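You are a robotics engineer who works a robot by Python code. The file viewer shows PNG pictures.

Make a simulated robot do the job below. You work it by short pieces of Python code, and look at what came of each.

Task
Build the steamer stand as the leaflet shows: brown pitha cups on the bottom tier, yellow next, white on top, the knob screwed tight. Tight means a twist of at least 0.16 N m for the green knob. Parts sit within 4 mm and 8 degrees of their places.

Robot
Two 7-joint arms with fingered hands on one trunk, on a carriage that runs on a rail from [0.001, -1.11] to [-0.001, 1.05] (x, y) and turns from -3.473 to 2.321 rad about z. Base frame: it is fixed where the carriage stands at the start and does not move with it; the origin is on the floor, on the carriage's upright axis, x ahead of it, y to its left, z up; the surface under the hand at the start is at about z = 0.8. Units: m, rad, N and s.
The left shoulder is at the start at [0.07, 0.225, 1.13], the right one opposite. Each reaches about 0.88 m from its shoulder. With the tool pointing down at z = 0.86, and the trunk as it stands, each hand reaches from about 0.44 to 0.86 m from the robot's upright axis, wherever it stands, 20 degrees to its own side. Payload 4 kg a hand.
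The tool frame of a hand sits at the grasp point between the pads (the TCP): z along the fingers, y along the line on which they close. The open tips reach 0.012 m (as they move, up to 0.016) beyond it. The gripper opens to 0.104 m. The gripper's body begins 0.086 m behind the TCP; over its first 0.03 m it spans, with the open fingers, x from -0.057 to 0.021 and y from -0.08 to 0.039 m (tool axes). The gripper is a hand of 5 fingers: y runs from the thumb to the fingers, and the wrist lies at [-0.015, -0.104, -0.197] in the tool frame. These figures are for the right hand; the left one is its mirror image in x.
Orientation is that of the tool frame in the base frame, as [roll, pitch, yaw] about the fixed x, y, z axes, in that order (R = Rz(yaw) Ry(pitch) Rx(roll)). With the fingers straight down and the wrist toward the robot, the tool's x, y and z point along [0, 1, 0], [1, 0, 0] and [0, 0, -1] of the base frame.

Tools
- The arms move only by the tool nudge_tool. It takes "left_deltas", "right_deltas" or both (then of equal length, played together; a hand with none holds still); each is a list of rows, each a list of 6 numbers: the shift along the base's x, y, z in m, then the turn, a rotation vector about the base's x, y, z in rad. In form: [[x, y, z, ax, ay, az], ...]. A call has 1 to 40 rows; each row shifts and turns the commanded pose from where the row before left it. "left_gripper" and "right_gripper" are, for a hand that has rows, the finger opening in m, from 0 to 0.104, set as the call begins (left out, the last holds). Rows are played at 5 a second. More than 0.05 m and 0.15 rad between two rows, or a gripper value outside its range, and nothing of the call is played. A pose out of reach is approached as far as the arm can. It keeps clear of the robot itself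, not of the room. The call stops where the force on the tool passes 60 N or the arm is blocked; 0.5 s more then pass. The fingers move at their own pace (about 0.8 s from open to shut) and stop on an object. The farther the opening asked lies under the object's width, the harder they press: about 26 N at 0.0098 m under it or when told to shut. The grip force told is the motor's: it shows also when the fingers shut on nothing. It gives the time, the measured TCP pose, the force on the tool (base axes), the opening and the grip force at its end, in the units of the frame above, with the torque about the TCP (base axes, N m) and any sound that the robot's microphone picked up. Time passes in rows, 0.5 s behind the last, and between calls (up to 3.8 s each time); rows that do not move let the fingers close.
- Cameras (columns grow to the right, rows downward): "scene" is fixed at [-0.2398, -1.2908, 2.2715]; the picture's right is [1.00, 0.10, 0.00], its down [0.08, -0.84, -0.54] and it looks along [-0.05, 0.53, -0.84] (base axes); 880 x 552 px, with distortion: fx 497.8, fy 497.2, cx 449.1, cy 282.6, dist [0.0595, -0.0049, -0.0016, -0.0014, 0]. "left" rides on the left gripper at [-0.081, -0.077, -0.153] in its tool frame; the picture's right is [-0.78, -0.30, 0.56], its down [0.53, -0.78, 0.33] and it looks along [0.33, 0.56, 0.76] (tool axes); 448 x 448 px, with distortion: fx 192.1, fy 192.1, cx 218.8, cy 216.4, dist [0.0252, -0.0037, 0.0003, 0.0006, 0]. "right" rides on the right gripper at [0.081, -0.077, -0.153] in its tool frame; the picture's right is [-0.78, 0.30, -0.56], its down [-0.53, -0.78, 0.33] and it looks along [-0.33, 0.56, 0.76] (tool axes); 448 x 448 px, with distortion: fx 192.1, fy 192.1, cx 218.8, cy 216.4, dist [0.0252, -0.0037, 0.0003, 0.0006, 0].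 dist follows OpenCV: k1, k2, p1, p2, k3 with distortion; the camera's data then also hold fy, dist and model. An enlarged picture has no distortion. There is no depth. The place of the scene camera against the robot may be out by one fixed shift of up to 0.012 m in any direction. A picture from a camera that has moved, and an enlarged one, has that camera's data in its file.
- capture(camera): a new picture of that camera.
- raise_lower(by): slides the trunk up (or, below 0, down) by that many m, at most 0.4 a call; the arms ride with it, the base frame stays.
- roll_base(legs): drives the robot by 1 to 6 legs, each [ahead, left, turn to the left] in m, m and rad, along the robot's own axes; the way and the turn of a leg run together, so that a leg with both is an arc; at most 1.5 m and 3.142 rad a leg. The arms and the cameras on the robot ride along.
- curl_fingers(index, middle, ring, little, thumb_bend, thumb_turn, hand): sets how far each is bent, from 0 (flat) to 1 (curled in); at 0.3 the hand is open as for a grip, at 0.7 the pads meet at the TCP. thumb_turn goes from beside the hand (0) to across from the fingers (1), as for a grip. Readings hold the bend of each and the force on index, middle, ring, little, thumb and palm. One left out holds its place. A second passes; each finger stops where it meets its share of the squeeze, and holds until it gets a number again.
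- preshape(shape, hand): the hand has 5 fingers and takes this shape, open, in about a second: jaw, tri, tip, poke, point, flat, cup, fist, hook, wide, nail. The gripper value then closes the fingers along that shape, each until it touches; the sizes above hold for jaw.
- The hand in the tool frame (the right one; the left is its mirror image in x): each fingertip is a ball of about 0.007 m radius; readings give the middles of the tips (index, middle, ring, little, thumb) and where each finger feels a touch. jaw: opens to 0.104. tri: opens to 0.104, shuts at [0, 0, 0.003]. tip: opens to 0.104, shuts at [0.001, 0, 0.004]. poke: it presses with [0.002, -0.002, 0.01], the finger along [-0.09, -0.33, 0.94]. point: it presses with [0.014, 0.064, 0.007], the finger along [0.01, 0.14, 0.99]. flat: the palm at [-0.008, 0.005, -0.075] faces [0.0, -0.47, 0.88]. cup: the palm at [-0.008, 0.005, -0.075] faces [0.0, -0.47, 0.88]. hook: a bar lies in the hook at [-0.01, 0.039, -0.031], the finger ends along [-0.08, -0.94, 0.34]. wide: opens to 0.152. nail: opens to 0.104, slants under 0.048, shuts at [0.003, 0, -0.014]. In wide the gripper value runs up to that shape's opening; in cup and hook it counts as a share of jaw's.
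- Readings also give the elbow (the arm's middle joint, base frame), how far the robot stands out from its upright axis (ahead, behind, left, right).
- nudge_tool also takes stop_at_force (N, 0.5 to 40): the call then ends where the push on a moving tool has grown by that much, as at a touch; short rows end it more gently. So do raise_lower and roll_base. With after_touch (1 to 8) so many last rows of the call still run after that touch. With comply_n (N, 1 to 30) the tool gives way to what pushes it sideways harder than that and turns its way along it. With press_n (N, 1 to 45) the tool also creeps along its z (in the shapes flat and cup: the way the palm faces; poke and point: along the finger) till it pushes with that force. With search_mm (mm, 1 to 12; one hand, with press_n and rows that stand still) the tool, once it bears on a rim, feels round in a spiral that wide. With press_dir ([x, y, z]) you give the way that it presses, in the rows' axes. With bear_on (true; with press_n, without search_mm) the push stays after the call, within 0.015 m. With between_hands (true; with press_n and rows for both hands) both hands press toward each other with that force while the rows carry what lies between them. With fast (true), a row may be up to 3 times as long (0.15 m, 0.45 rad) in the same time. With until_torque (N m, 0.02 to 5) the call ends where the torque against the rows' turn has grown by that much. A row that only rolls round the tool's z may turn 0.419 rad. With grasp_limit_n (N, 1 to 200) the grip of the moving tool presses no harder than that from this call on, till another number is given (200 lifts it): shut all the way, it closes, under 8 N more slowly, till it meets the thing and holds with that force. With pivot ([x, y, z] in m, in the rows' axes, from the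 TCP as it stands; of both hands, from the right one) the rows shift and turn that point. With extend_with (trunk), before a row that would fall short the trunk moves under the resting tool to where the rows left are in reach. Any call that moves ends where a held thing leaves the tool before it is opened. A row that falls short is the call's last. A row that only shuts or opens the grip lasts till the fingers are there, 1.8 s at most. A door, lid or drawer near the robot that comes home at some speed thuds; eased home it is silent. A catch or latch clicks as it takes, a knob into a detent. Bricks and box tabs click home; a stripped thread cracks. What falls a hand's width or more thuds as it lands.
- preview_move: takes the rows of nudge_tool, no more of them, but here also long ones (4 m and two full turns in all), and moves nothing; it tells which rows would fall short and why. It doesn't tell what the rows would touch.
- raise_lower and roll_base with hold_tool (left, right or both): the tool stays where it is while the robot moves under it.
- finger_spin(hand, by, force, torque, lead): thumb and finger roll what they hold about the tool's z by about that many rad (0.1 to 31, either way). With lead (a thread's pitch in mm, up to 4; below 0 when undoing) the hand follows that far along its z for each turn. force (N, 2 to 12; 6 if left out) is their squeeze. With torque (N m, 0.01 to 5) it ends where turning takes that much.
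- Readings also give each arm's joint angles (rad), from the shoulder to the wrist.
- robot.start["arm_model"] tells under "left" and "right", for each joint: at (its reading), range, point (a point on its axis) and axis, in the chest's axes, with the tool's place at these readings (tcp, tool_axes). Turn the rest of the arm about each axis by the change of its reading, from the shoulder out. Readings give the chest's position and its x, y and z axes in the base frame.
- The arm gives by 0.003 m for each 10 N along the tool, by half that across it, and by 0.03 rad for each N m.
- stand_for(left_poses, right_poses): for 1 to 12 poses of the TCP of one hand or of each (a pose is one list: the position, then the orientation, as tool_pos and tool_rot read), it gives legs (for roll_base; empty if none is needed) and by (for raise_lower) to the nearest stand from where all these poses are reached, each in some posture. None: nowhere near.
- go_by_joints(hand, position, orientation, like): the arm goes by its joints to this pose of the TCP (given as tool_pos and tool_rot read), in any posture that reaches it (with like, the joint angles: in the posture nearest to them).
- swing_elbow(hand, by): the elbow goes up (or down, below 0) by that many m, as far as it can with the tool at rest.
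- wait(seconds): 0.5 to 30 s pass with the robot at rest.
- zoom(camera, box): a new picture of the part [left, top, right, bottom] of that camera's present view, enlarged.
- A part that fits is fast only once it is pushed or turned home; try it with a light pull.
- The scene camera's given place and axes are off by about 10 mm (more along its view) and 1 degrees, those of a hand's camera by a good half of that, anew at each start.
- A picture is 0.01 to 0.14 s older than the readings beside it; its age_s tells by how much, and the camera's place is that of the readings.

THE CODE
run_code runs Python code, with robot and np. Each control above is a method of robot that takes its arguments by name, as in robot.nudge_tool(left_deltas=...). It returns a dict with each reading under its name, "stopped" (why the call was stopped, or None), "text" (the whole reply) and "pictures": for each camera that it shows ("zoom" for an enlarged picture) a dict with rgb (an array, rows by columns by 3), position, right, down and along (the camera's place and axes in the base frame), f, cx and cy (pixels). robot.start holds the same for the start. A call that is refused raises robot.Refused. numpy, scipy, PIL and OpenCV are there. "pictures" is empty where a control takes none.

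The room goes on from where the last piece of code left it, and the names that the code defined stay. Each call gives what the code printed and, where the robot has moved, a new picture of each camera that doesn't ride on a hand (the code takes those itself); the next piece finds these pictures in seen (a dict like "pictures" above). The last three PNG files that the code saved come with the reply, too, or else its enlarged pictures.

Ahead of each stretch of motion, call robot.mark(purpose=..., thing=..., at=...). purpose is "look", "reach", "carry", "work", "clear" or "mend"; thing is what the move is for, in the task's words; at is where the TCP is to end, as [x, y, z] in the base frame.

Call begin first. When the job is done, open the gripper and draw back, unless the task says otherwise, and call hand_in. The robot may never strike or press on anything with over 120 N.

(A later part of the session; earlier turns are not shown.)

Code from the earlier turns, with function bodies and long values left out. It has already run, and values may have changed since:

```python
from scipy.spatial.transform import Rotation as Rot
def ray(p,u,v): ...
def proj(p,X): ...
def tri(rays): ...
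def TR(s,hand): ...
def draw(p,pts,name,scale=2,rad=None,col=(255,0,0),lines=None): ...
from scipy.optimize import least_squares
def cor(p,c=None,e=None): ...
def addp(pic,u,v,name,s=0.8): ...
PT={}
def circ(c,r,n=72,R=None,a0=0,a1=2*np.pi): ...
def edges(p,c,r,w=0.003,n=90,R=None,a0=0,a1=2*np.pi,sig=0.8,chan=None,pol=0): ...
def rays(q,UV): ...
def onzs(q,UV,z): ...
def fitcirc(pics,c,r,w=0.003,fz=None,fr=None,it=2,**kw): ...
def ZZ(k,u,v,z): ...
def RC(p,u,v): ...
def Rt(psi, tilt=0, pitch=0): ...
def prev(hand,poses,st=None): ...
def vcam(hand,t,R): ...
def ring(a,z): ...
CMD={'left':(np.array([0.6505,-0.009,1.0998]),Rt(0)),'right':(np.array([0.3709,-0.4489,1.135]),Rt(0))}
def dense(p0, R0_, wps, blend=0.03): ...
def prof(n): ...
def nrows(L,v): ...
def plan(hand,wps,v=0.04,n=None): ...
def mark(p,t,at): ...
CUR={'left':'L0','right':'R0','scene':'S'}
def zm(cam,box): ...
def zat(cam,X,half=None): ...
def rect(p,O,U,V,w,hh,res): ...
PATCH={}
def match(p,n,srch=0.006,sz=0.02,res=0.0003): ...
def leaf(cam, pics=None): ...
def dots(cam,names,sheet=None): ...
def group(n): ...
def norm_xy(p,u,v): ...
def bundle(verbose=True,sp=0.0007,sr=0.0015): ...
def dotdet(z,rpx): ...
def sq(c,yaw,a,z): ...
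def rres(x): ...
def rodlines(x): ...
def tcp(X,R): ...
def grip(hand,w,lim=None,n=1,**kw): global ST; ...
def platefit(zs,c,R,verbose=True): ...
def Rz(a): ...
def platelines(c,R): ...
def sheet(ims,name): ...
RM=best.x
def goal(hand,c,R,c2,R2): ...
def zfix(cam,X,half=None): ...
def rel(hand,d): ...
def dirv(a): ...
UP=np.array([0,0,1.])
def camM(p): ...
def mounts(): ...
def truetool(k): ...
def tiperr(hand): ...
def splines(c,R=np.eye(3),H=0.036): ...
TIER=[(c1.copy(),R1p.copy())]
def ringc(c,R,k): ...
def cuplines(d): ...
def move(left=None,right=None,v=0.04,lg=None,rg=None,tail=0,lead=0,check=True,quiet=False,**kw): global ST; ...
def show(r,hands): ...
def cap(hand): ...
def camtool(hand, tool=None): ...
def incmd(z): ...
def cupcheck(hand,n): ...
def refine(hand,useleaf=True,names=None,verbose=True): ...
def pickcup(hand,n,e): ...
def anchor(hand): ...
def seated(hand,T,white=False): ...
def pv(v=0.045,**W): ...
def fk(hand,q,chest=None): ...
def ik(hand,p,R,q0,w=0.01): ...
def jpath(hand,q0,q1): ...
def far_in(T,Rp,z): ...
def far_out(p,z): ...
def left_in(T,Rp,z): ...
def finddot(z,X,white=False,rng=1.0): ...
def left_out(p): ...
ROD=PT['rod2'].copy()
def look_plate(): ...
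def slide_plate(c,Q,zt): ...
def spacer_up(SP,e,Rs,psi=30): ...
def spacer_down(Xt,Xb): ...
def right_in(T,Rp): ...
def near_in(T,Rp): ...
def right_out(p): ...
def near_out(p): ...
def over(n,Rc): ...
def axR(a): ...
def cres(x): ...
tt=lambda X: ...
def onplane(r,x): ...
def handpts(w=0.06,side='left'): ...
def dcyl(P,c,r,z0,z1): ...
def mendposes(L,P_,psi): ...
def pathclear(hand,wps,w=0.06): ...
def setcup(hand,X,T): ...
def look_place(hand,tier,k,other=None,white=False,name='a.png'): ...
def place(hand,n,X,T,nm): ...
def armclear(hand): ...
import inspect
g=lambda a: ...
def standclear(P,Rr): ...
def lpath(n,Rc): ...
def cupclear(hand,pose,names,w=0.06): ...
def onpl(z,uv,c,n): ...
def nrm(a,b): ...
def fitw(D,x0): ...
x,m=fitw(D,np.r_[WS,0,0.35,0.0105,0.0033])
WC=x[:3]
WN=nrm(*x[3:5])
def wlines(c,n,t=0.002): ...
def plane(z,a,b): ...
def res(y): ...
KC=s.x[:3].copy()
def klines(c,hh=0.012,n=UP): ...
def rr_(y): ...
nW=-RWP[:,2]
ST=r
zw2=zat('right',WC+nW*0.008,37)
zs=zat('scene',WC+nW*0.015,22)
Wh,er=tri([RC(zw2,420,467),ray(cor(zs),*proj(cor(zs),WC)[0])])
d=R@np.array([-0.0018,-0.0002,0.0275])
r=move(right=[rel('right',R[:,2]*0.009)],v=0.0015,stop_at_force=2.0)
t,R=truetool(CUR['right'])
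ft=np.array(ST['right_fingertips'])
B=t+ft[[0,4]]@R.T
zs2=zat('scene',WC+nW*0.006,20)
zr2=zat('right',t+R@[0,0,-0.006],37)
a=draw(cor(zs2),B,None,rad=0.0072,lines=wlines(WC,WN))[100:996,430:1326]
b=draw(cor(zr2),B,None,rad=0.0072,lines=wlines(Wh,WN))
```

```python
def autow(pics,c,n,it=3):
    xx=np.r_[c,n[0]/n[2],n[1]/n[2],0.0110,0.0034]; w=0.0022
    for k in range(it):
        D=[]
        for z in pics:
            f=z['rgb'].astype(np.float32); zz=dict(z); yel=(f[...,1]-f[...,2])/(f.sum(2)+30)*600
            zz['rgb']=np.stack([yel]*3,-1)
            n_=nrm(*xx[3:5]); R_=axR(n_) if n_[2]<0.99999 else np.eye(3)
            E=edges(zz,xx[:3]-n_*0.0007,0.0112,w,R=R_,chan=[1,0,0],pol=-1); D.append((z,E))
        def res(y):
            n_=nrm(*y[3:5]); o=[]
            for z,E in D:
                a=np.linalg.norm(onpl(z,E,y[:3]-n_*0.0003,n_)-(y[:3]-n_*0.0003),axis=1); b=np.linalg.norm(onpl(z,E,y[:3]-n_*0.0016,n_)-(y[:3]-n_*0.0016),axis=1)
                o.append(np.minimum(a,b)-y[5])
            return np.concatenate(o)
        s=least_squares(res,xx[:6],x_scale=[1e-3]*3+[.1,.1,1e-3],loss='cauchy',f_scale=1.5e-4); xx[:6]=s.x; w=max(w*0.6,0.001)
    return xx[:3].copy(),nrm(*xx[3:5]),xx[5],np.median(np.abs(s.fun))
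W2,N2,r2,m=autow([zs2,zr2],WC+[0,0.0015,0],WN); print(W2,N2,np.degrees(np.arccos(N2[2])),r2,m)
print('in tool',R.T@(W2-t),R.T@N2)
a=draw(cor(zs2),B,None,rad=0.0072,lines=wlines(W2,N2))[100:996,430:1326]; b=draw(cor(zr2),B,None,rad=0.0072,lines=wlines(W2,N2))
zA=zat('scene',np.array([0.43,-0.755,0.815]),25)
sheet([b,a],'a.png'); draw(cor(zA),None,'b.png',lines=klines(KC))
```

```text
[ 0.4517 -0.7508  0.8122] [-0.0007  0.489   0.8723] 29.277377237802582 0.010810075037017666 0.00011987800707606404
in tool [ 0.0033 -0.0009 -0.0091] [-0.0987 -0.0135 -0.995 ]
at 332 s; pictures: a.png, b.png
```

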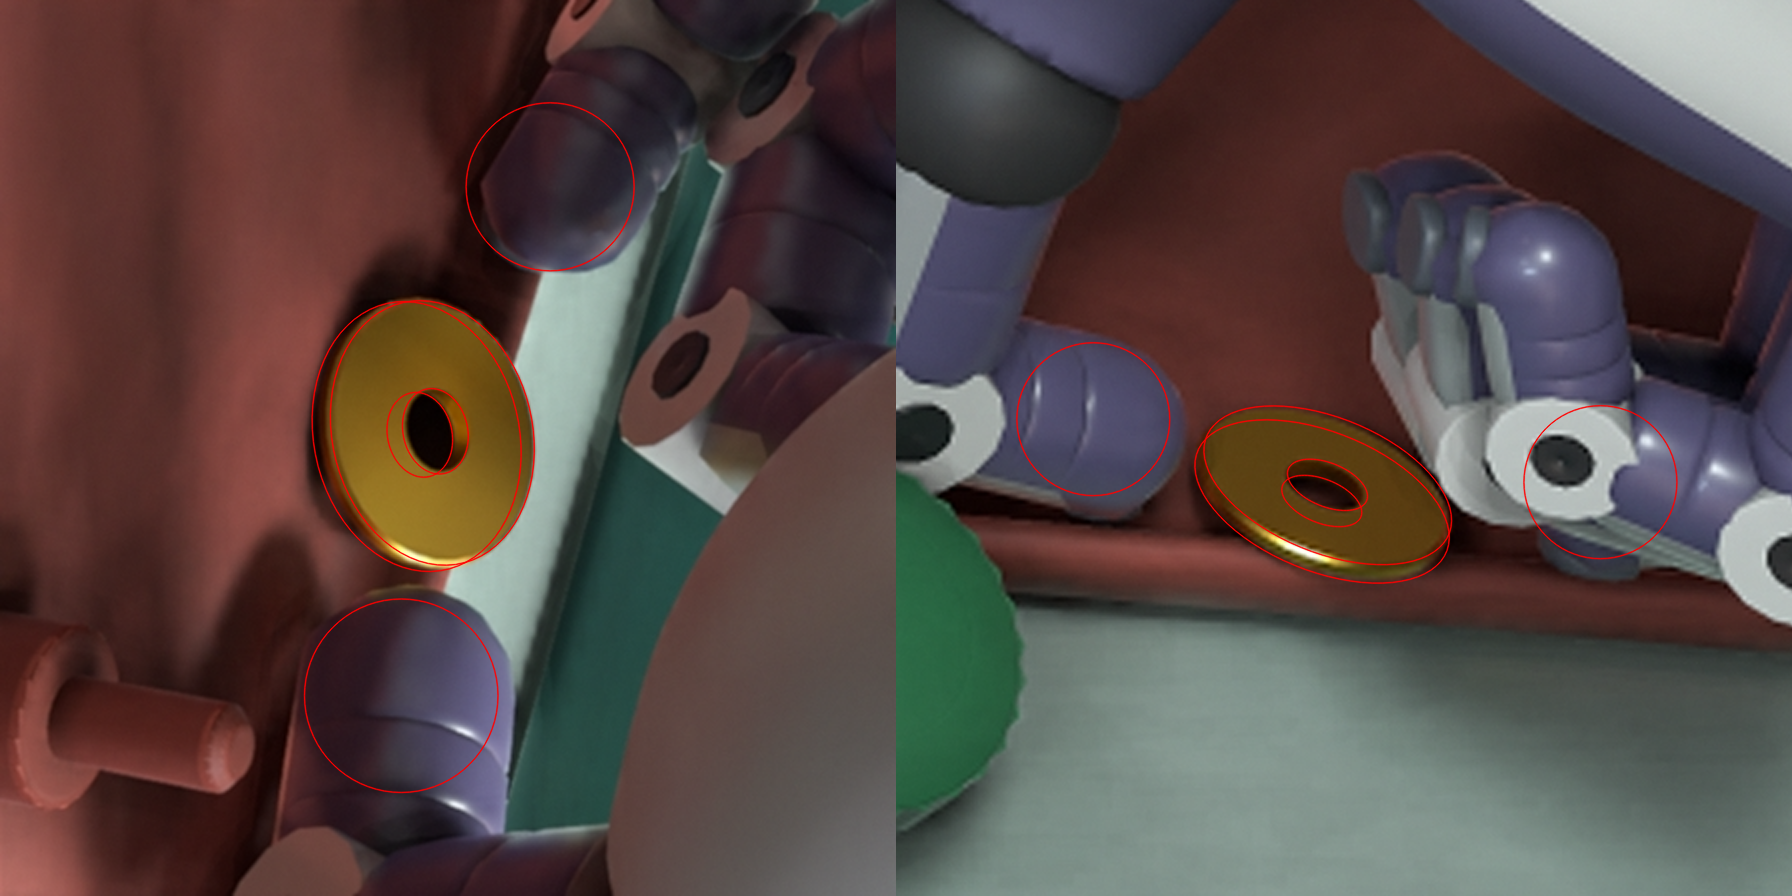

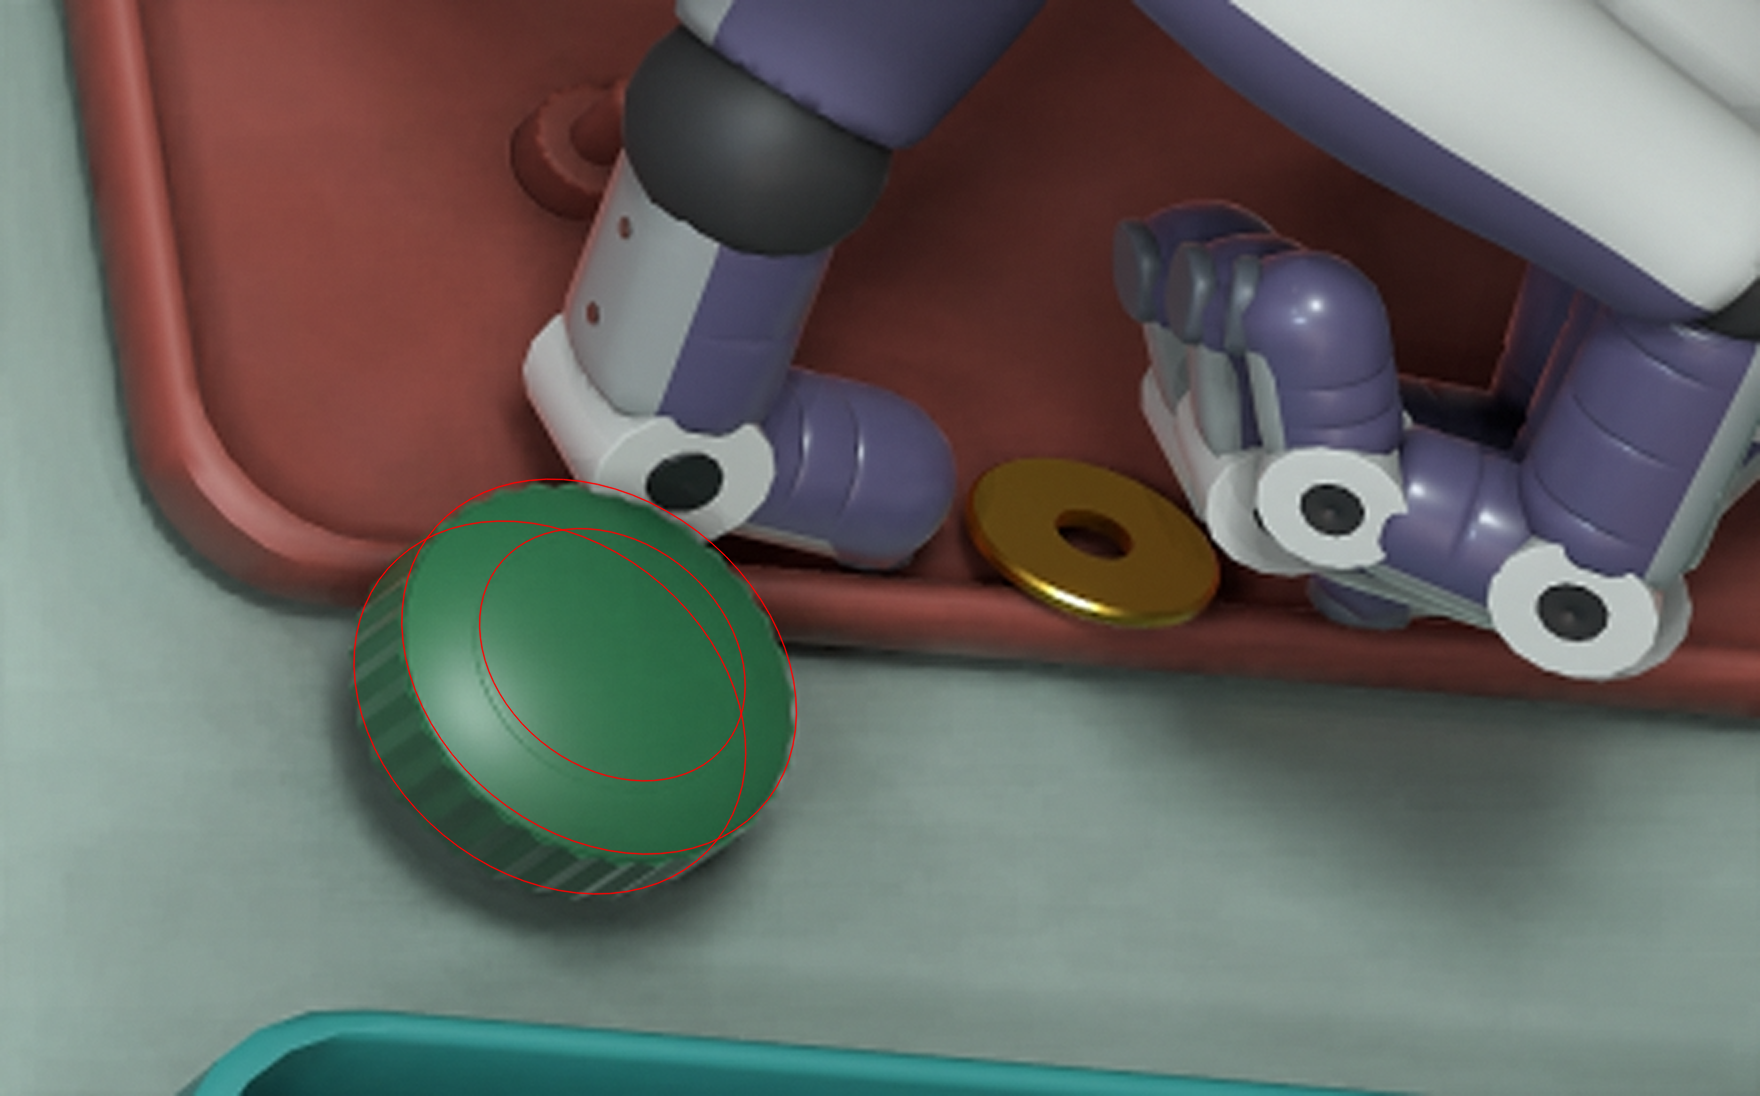

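```python
dx=R[:,0]*0.001
r=robot.nudge_tool(right_deltas=[[float(dx[0]),float(dx[1]),float(dx[2]),0,0,0]]+[[0.]*6]*5,right_gripper=0.0,grasp_limit_n=5,press_n=3); ST=r
print(r['text'][:900]); 
cap('right'); refine('right'); t,R=truetool(CUR['right']); CMD['right']=(t.copy(),CMD['right'][1])
ft=np.array(ST['right_fingertips']); B=t+ft[[0,4]]@R.T; print(ft[[0,4]])
zs2=zat('scene',WC+nW*0.006,20); zr2=zat('right',t+R@[0,0,-0.006],37)
a=draw(cor(zs2),B,None,rad=0.0072,lines=wlines(W2,N2))[100:996,430:1326]; b=draw(cor(zr2),B,None,rad=0.0072,lines=wlines(W2,N2))
sheet([b,a,draw(cor(zr2),None,None),draw(cor(zs2),None,None)[100:996,430:1326]],'a.png')
```

```text
clock: 334.2
left_tool_pos: [0.5303, 0.2924, 0.8635]
left_tool_rot: [2.775, 0.001, 0.663]
left_force: [0.0, -0.1, 0.7]
left_mean force: [-0.16, -0.13, -0.03]
left_torque: [0.0, -0.01, -0.01]
left_opening: 0.0601
left_finger_force: 0.0
left_shape: tip
left_bend: [0.47, 0.93, 0.95, 0.96, 0.46, 1.0]
left_finger forces: [0.0, 0.0, 0.0, 0.0, 0.1, 0.0]
left_fingertips: [[-0.0003, 0.0361, 0.0039], [0.0085, -0.0041, -0.0485], [0.025, -0.0072, -0.0552], [0.0368, -0.0078, -0.0623], [-0.0002, -0.0371, 0.0029]]
left_joint angles: [1.066, 1.356, -1.349, 1.808, 2.232, -0.52, -1.009]
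left_elbow: [0.152, 0.5518, 1.0887]
right_tool_pos: [0.4501, -0.7584, 0.8077]
right_tool_rot: [3.138, 0.61, 1.537]
right_force: [-1.7, 0.9, 3.9]
right_mean force: [-0.81, 0.72, 2.43]
right_torque: [0.04, 0.01, -0.02]
right_opening: 0.0142
right_finger_force: 5.4
right_shape: nail
right_bend: [0.73, 0.97, 0.99, 1.0, 0.5, 1.
R45 0 [] true-cmd [-1.8  0.5 -1.4] [ 0.003 -0.003  0.002]
[[ 0.0032  0.014  -0.0124]
 [ 0.0017 -0.017  -0.0149]]
at 334 s; pictures: scene, a.png
```

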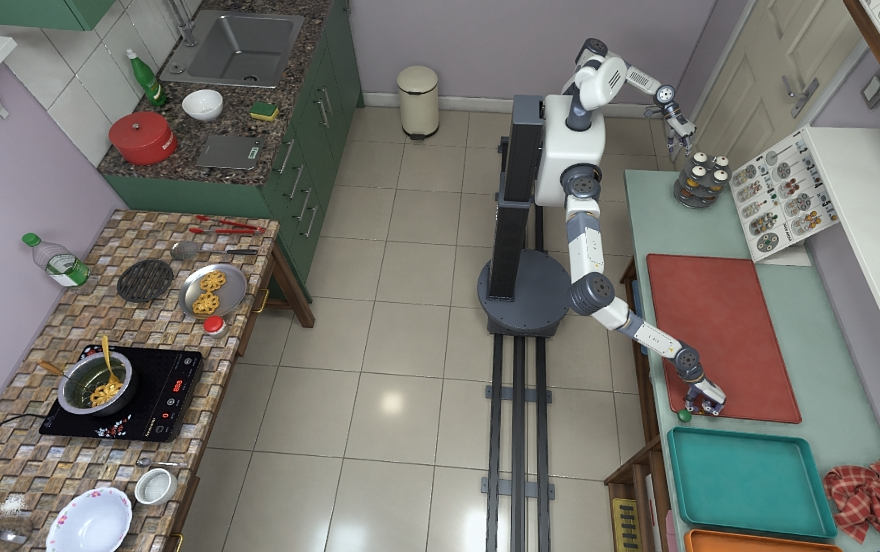

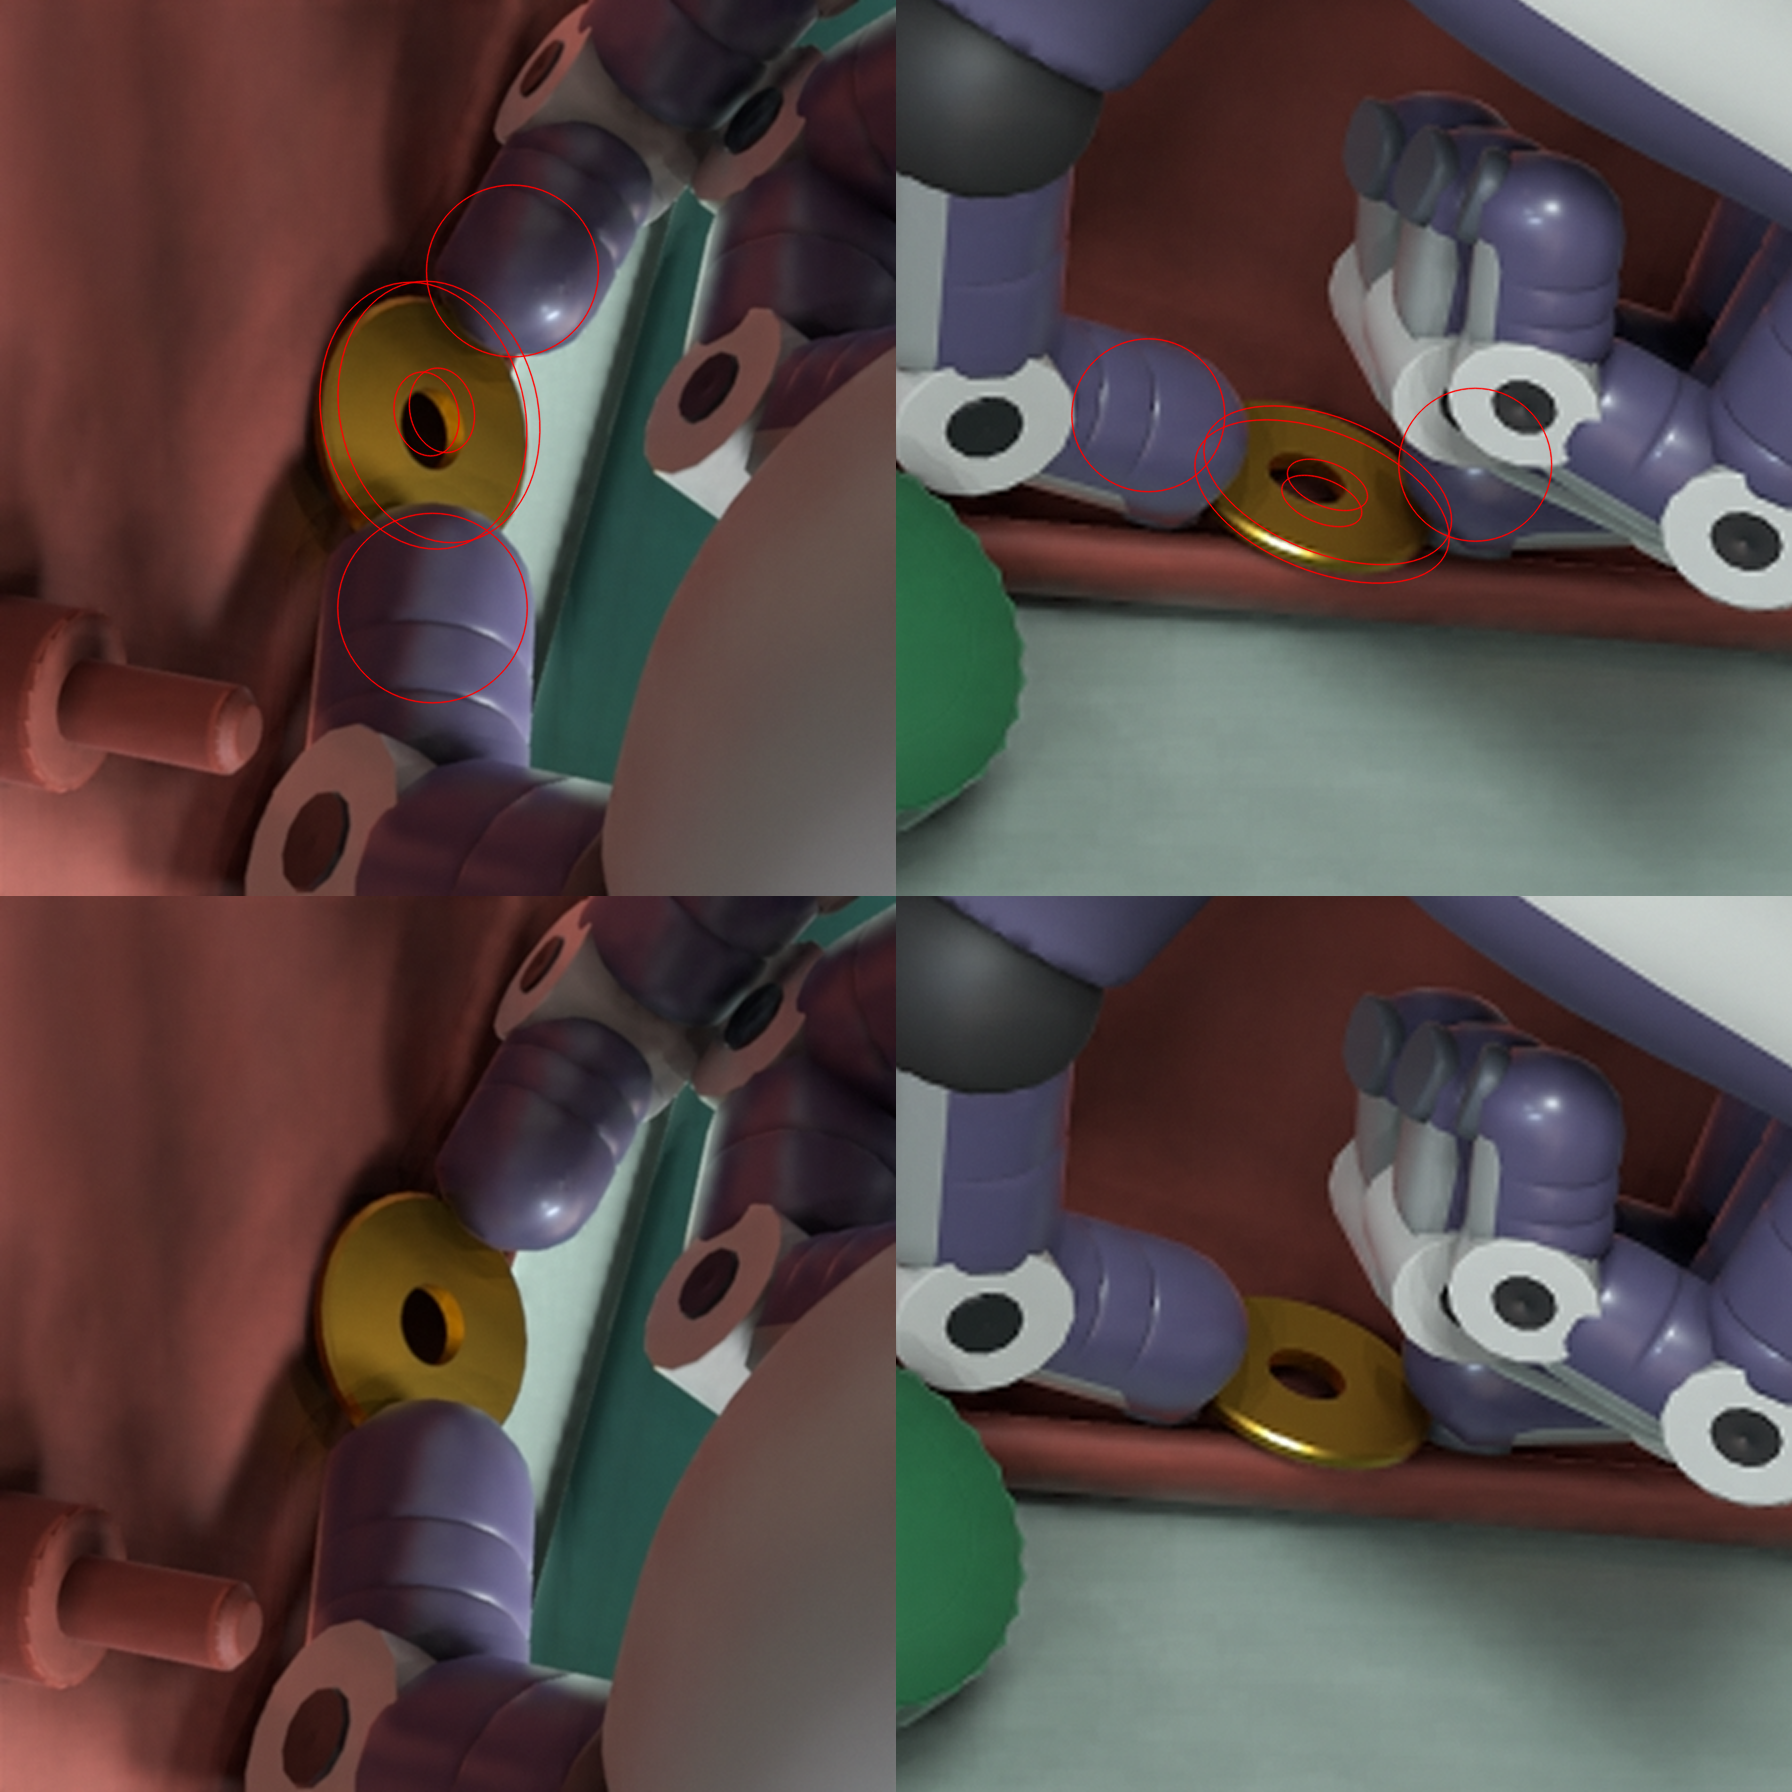

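```python
mark('carry','washer',[ROD[0],ROD[1],0.972])
r=move(right=[rel('right',(nW+UP)*0.011)],v=0.006)
cap('right'); refine('right'); t,R=truetool(CUR['right'])
ft=np.array(ST['right_fingertips']); B=t+ft[[0,4]]@R.T; print(ft[[0,4]])
c0=t+R@[0.003,-0.0015,-0.009]
zs2=zat('scene',c0,20); zr2=zat('right',c0,37)
W3,N3,r3,m=autow([zs2,zr2],c0,N2); print(W3,N3,r3,m); print('in tool',R.T@(W3-t),R.T@N3)
a=draw(cor(zs2),B,None,rad=0.0072,lines=wlines(W3,N3))[100:996,430:1326]; b=draw(cor(zr2),B,None,rad=0.0072,lines=wlines(W3,N3))
sheet([b,a,draw(cor(zr2),None,None),draw(cor(zs2),None,None)[100:996,430:1326]],'a.png')
```

```text
right [ 0.4517 -0.7532  0.8252] err [ 1.5 -1.4 -1.8] F [0.4, -0.1, -0.6] T [0.01, 0.0, -0.03] open 0.0137 grip 4.8 [5.1, 0.1, 0.0, 0.0, 5.1, 0.0] elbow [0.0667, -0.5635, 1.12]
R46 0 [] true-cmd [ 0.6 -0.3 -1.2] [ 0.004 -0.003  0.003]
[[ 0.0032  0.014  -0.0124]
 [ 0.0022 -0.0157 -0.0152]]
[ 0.4512 -0.7442  0.8301] [0.086  0.4722 0.8773] 0.010776290897366043 0.0001296402519323763
in tool [ 0.0041  0.0002 -0.0081] [-0.1105  0.0734 -0.9912]
at 336 s; pictures: scene, a.png
```

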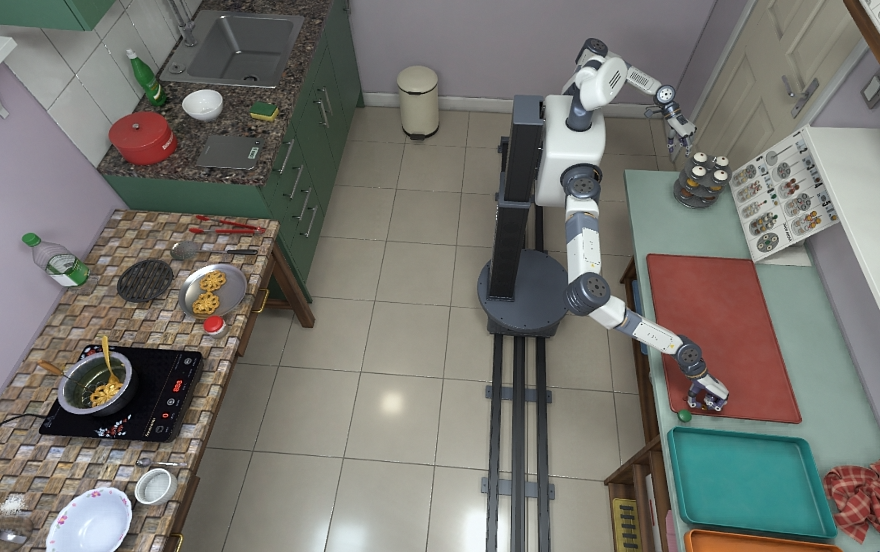

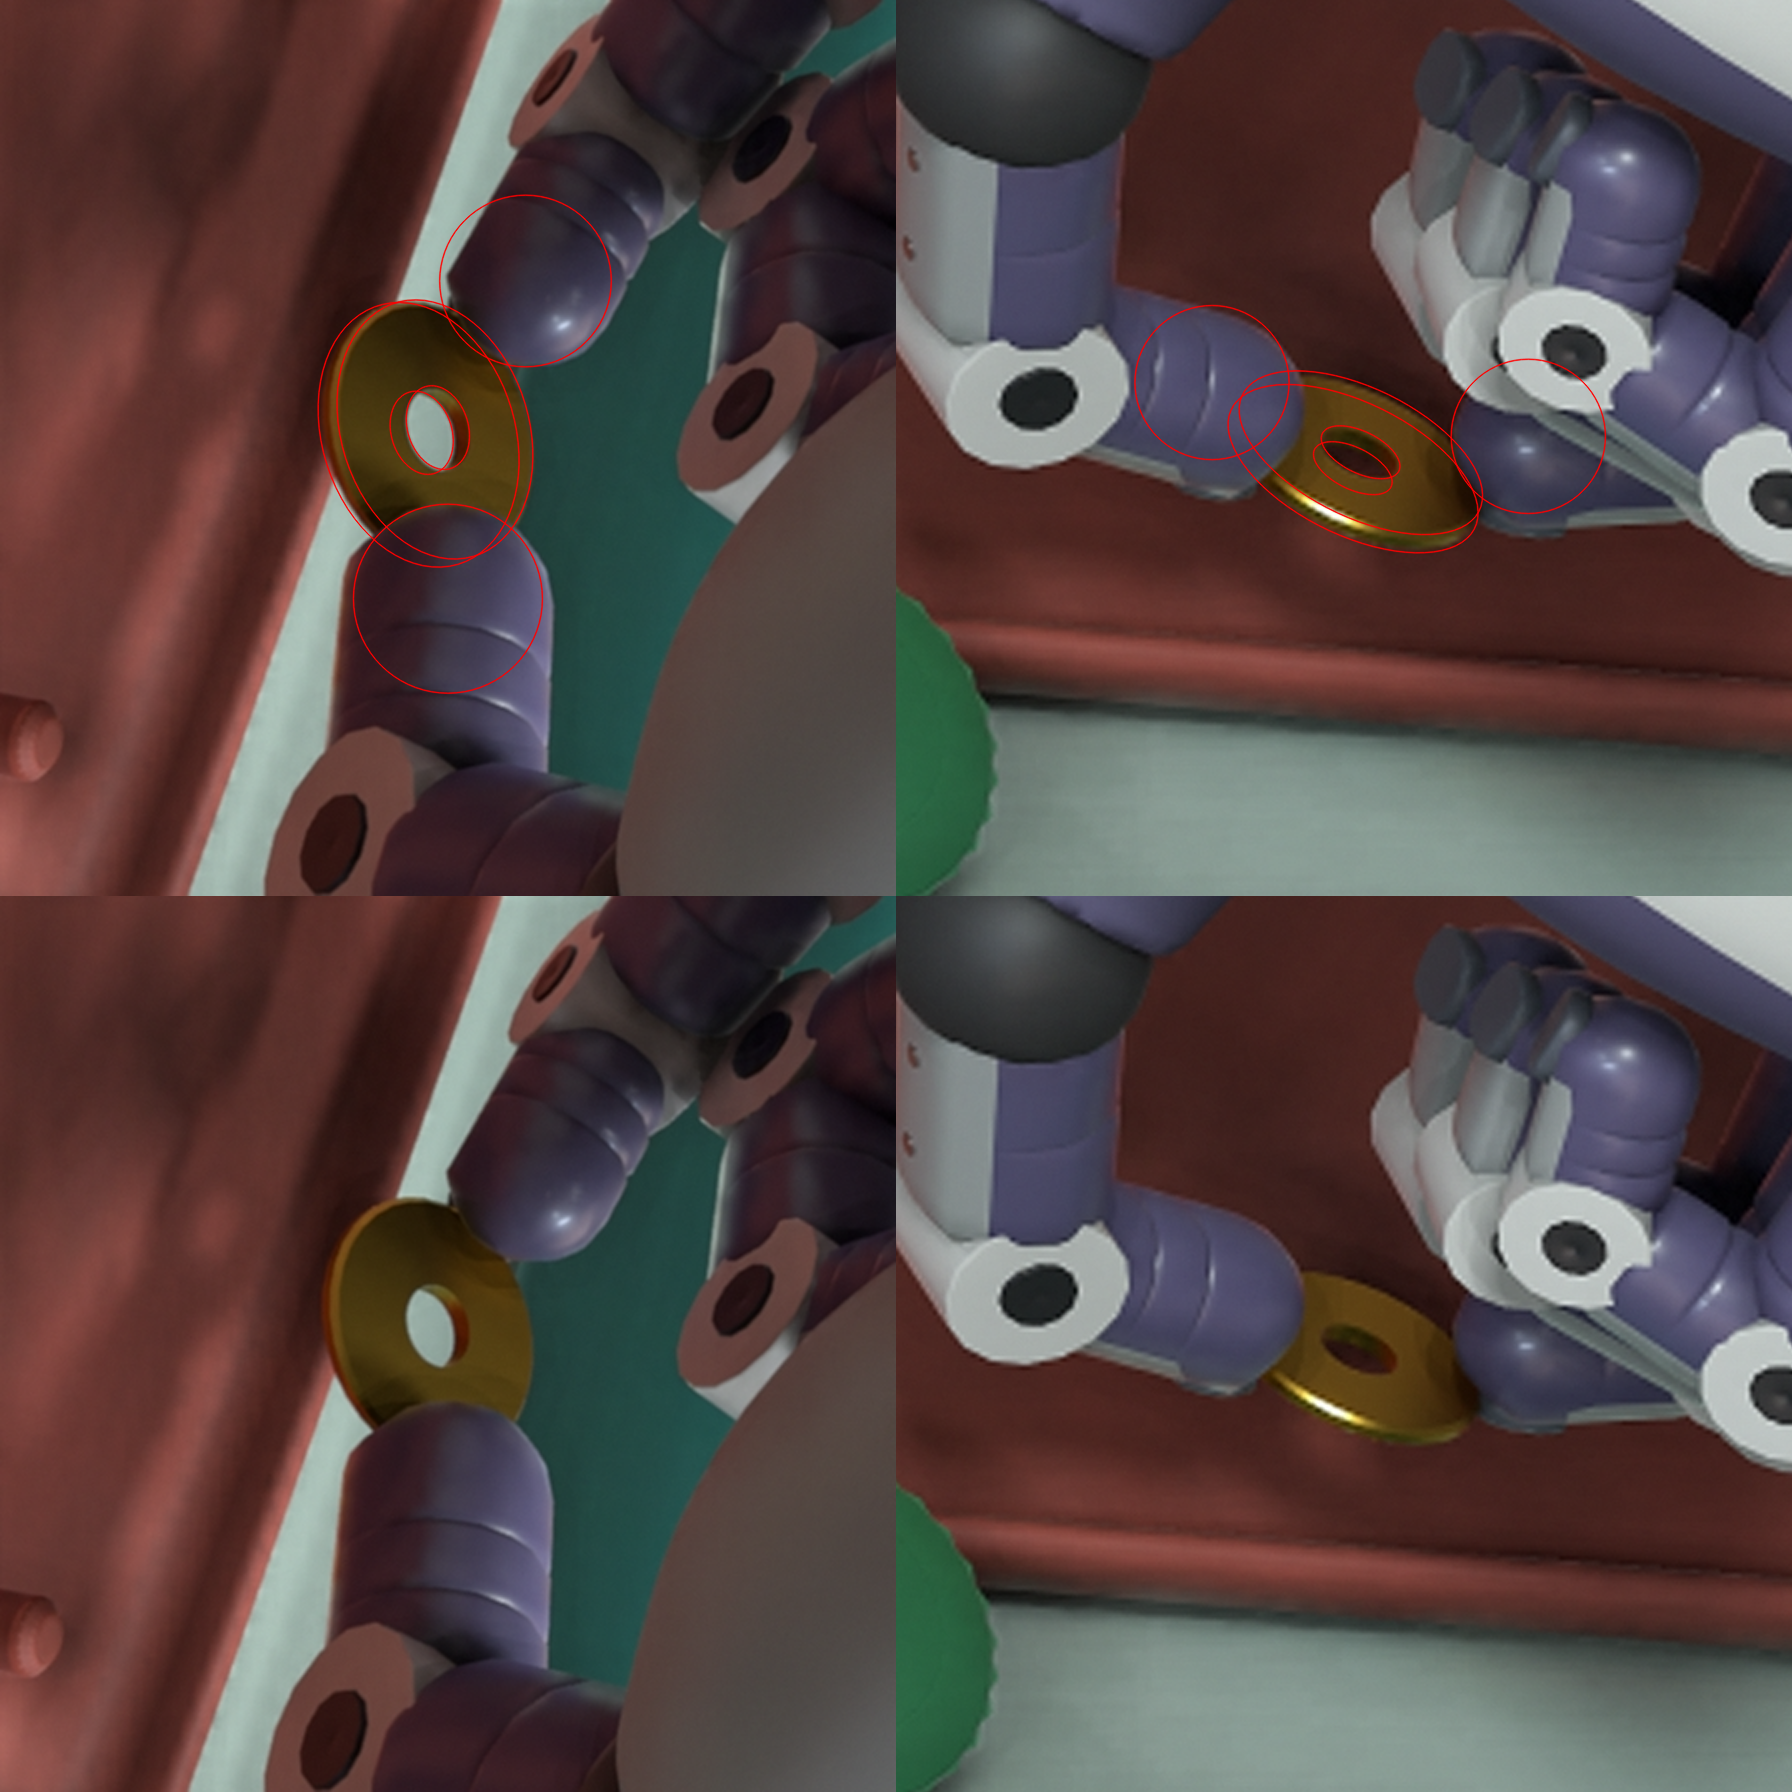

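```python
wt=R.T@(W3-t); nt=R.T@N3
def level(Rb,nt):
    n=Rb@nt; ax=np.cross(n,UP); return Rot.from_rotvec(ax/np.linalg.norm(ax)*np.arcsin(np.linalg.norm(ax))).as_matrix()@Rb
Rp=level(Rt(28),nt); anchor('right'); p=CMD['right'][0]
g=ROD+UP*0.008-Rp@wt
w=[(p+UP*0.06+[0,0.04,0],None,0.04),([0.47,-0.25,0.99],Rt(12,-15),0.15),(g+[-0.012,-0.035,0.025],Rp,0.03),(g,Rp)]
print(pv(right=w+[(g-UP*0.02,Rp)])); pathclear('right',w,0.02)
r=move(right=w,v=0.04)
def look_w():
    cap('right'); refine('right'); cap('left'); refine('left'); t,R=truetool(CUR['right']); c0=t+R@wt
    zl=zat('left',(c0+ROD)/2,22); zr=zat('right',c0,30); zs=zat('scene',c0,20)
    return t,R,c0,zl,zr,zs
t,R,c0,zl,zr,zs=look_w(); print(ST['right_joint angles'],(c0-ROD)*1000)
LN=wlines(c0,R@nt)+[circ(ROD,0.0022),circ(ROD-UP*0.0013,0.003)]
sheet([draw(cor(zl),None,None,lines=LN),draw(cor(zr),None,None,lines=LN),draw(cor(zl),None,None),draw(cor(zs),None,None,lines=LN)[100:996,430:1326]],'a.png')
```

```text
(24, ['every row is in reach'])
right path: stand 5.1 mm at 79, lowest 0.8150
right [0.5884 0.1223 0.9928] err [ 2.6 -0.8  1. ] F [0.2, -0.7, 0.2] T [0.03, 0.02, 0.0] open 0.0134 grip 4.9 [5.8, 0.0, 0.0, 0.1, 5.8, 0.0] elbow [0.404, -0.2391, 1.197]
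Traceback (most recent call last):
  File "code104", line 10, in look_w
    cap('right'); refine('right'); cap('left'); refine('left'); t,R=truetool(CUR['right']); c0=t+R@wt
                  ~~~~~~^^^^^^^^^
  File "code33", line 6, in refine
    if useleaf: leaf(hand)
                ~~~~^^^^^^
  File "code14", line 43, in leaf
    uv=match(best[0],n)
  File "code14", line 24, in match
    zp,u,v=PATCH[n]; o,d=ray(cor(zp),u,v); X=o+d*((PT[n]-o)@nrm)/(d@nrm)
                                                  ~~~~~~~~~^~~~
ValueError: matmul: Input operand 1 does not have enough dimensions (has 0, gufunc core with signature (n?,k),(k,m?)->(n?,m?) requires 1)
at 342 s; pictures: scene, 1227_zoom.png, 1228_zoom.png, 1229_zoom.png
```

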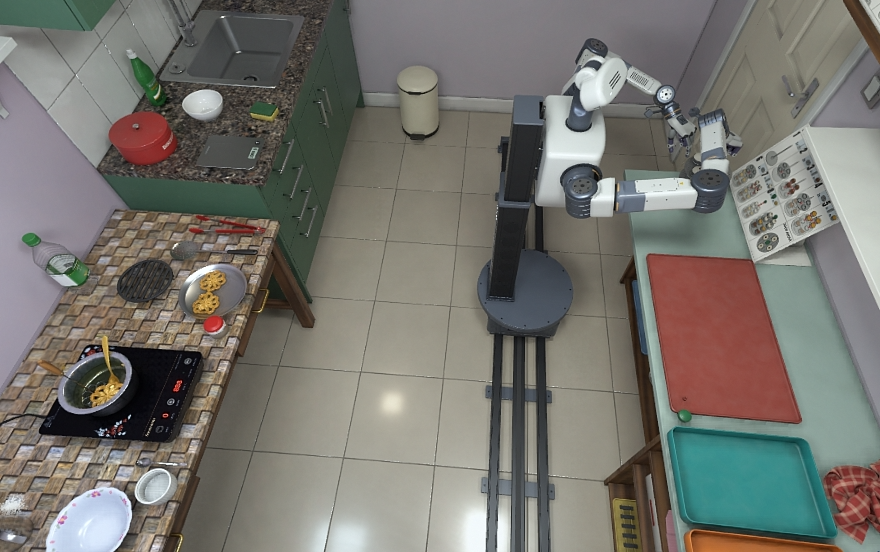

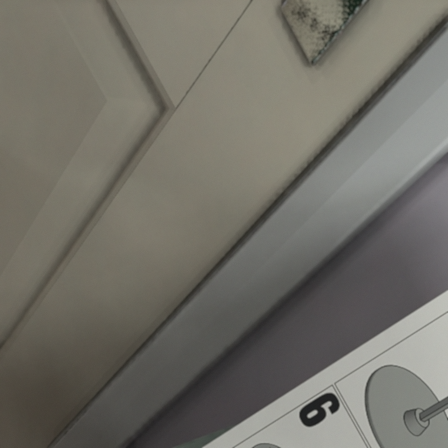

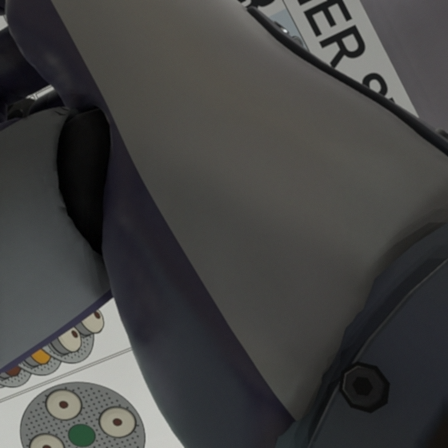

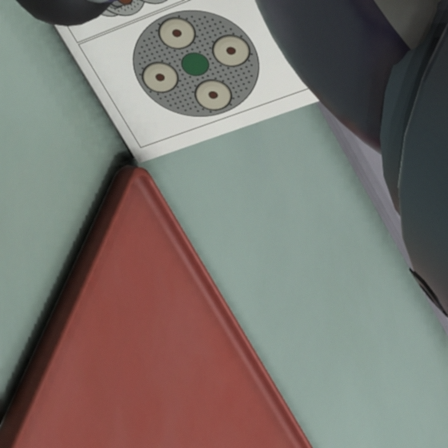

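```python
nvf=nrm
for f_ in (fitw,autow):
    src=inspect.getsource(f_).replace('nrm(','nvf('); exec(src,globals())
LP=np.array([PT[n] for n in PATCH if n not in('p15','p18','p26')]); 
nrm=np.linalg.svd(LP-LP.mean(0))[2][2]; print(nrm,np.abs((LP-LP.mean(0))@nrm).max())
WDIM=x.copy()
def wlines(c,n,t=0.002):
    R=axR(n) if abs(n[2])<0.99999 else np.eye(3)
    return [circ(c,0.0108,R=R),circ(c,0.0034,R=R),circ(c-n*t,0.0108,R=R),circ(c-n*t,0.0034,R=R)]
t,R,c0,zl,zr,zs=look_w(); print(ST['right_joint angles'],(c0-ROD)*1000)
LN=wlines(c0,R@nt)+[circ(ROD,0.0022),circ(ROD-UP*0.0013,0.003)]
sheet([draw(cor(zl),None,None,lines=LN),draw(cor(zr),None,None,lines=LN),draw(cor(zl),None,None),draw(cor(zr),None,None)],'a.png')
```

```text
[-0.8661 -0.0092  0.4998] 6.42306668527415e-05
dropped ['p31']
R48 6 [] true-cmd [ 1.1 -0.5 -0.4] [0.001 0.003 0.   ]
L40 9 [] true-cmd [-0.7  0.6 -2.2] [0.001 0.002 0.001]
[1.775, 0.101, -1.663, 1.51, 1.114, -1.178, 1.023] [ 1.1135 -0.4801  7.5961]
at 342 s; pictures: a.png
```

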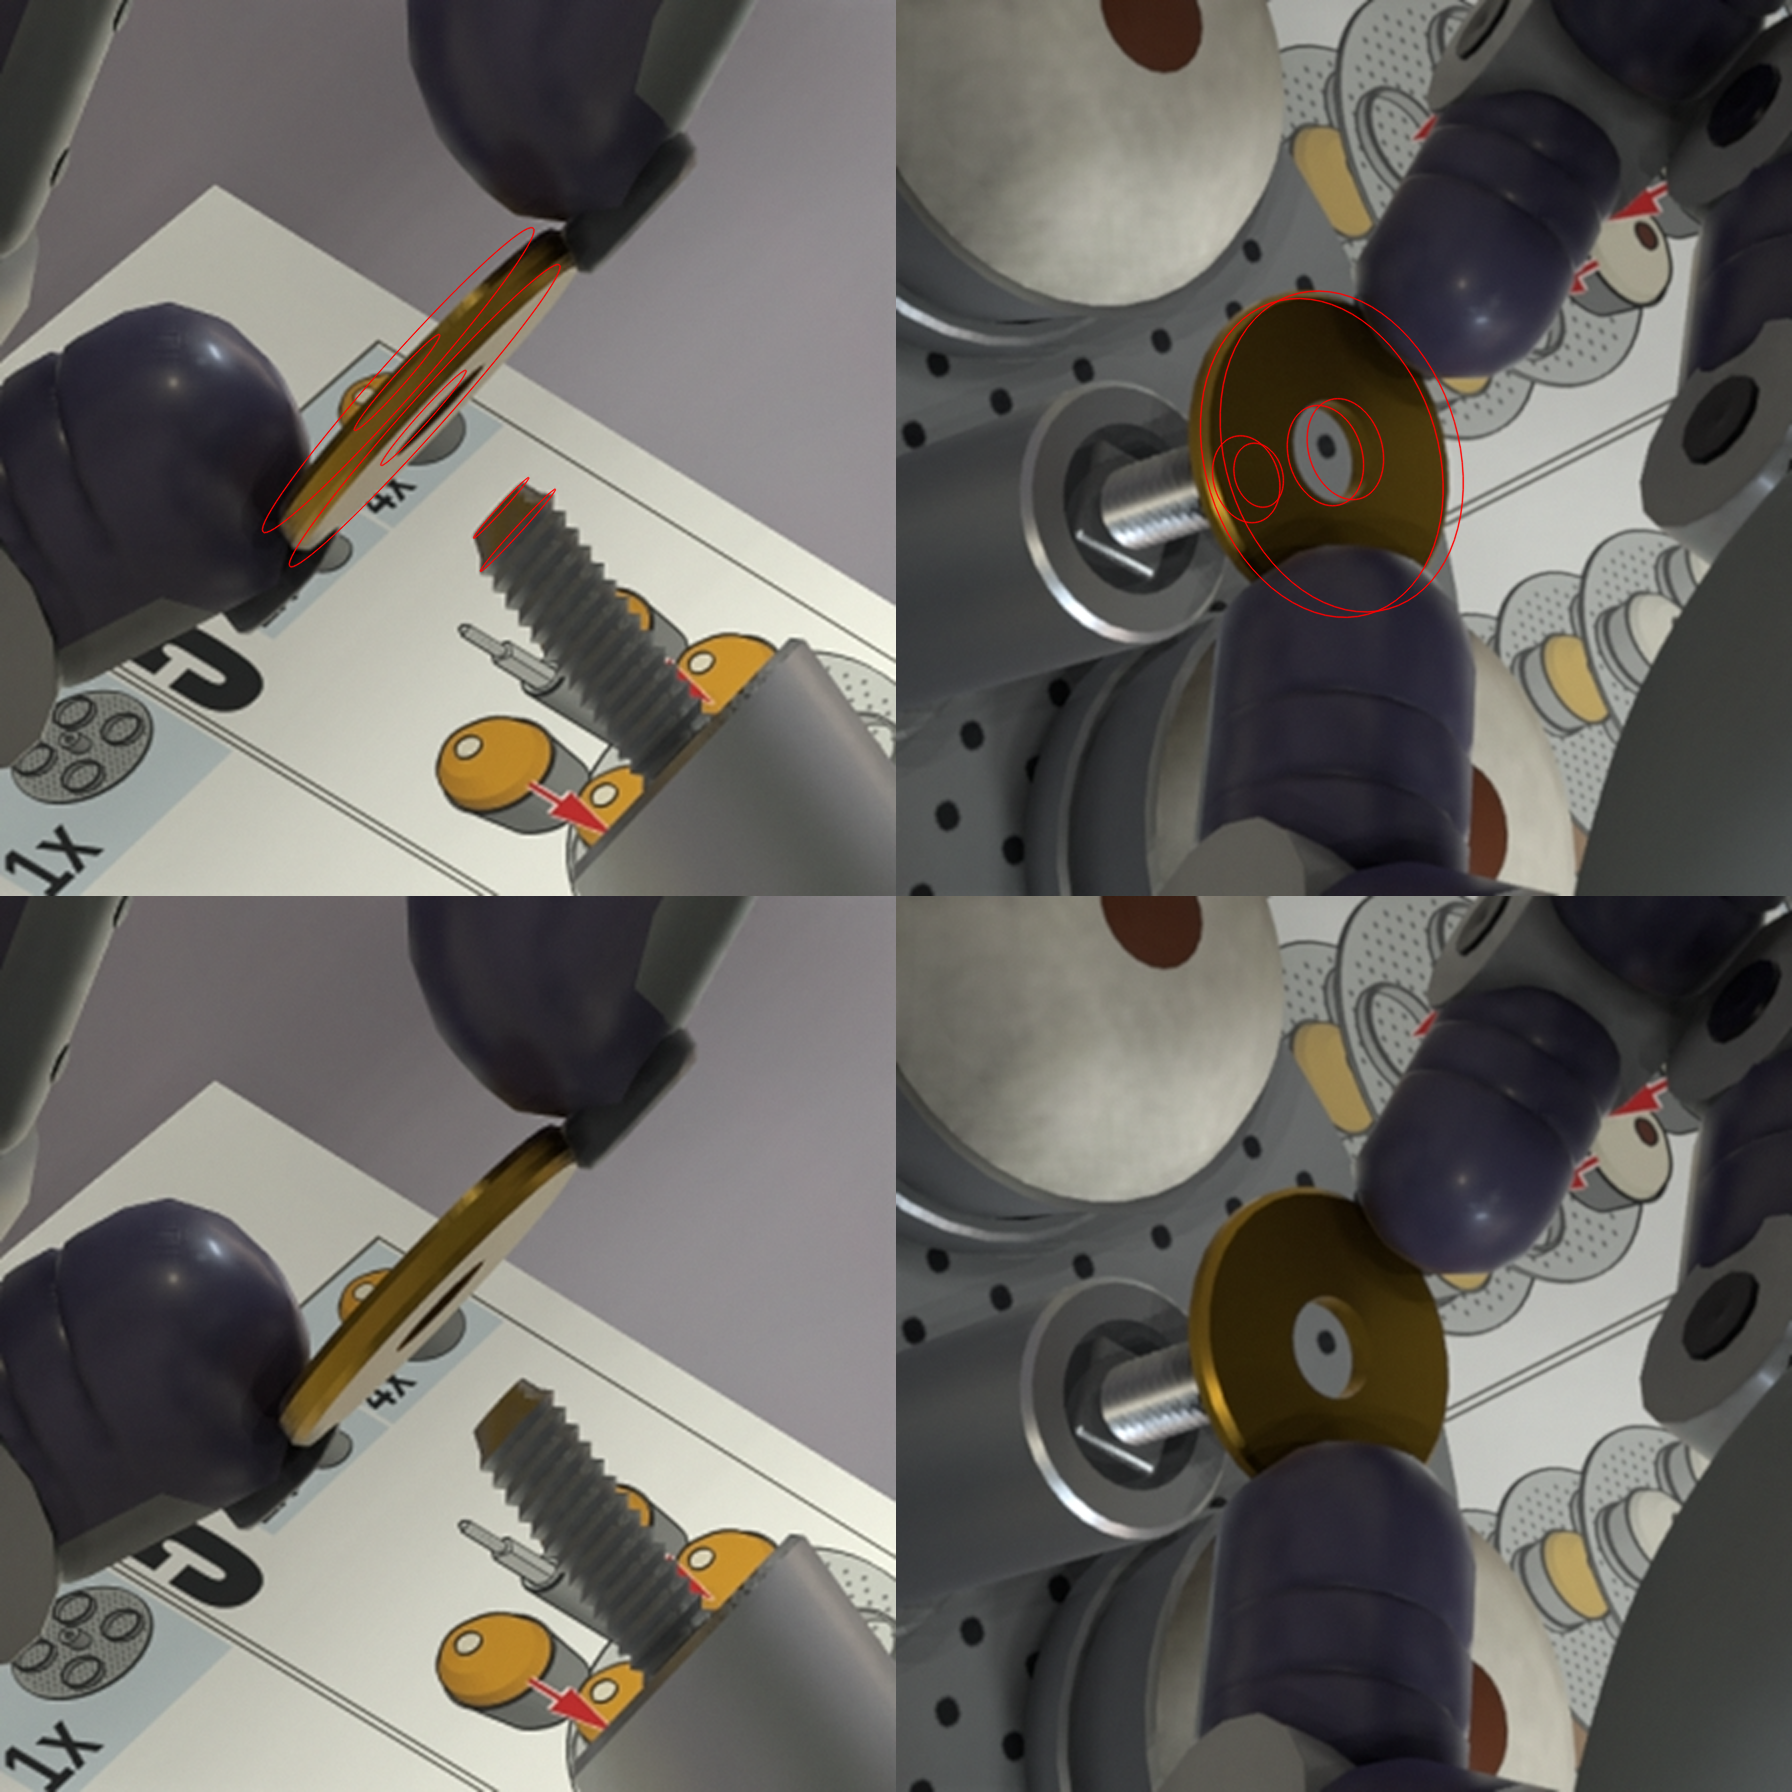

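```python
Xw,er=tri([RC(zl,429,396),RC(zr,1323-896,453)]); print((Xw-ROD)*1000,er)
zp=zat('right',TIER[2][0],80); c_,Q_=platefit([zp],TIER[2][0],Rz(32))
zr3=zat('right',ROD-UP*0.008,20)
LN=rodlines(RM)+[circ(ROD-UP*k,0.003) for k in (0.0013,0.008,0.0153)]+wlines(Xw+UP*0.001,UP)
sheet([draw(cor(zr3),None,None,lines=LN),draw(cor(zr3),None,None)],'a.png')
```

```text
[ 0.1059 -0.3102  6.1514] [np.float64(0.00038073704329803077), np.float64(0.0003807370432980477)]
plate [0.5833 0.1281 0.9278] normal [ 0.0014 -0.0004  1.    ] yaw 31.8 n [118] med px 0.03
at 342 s; pictures: a.png
```

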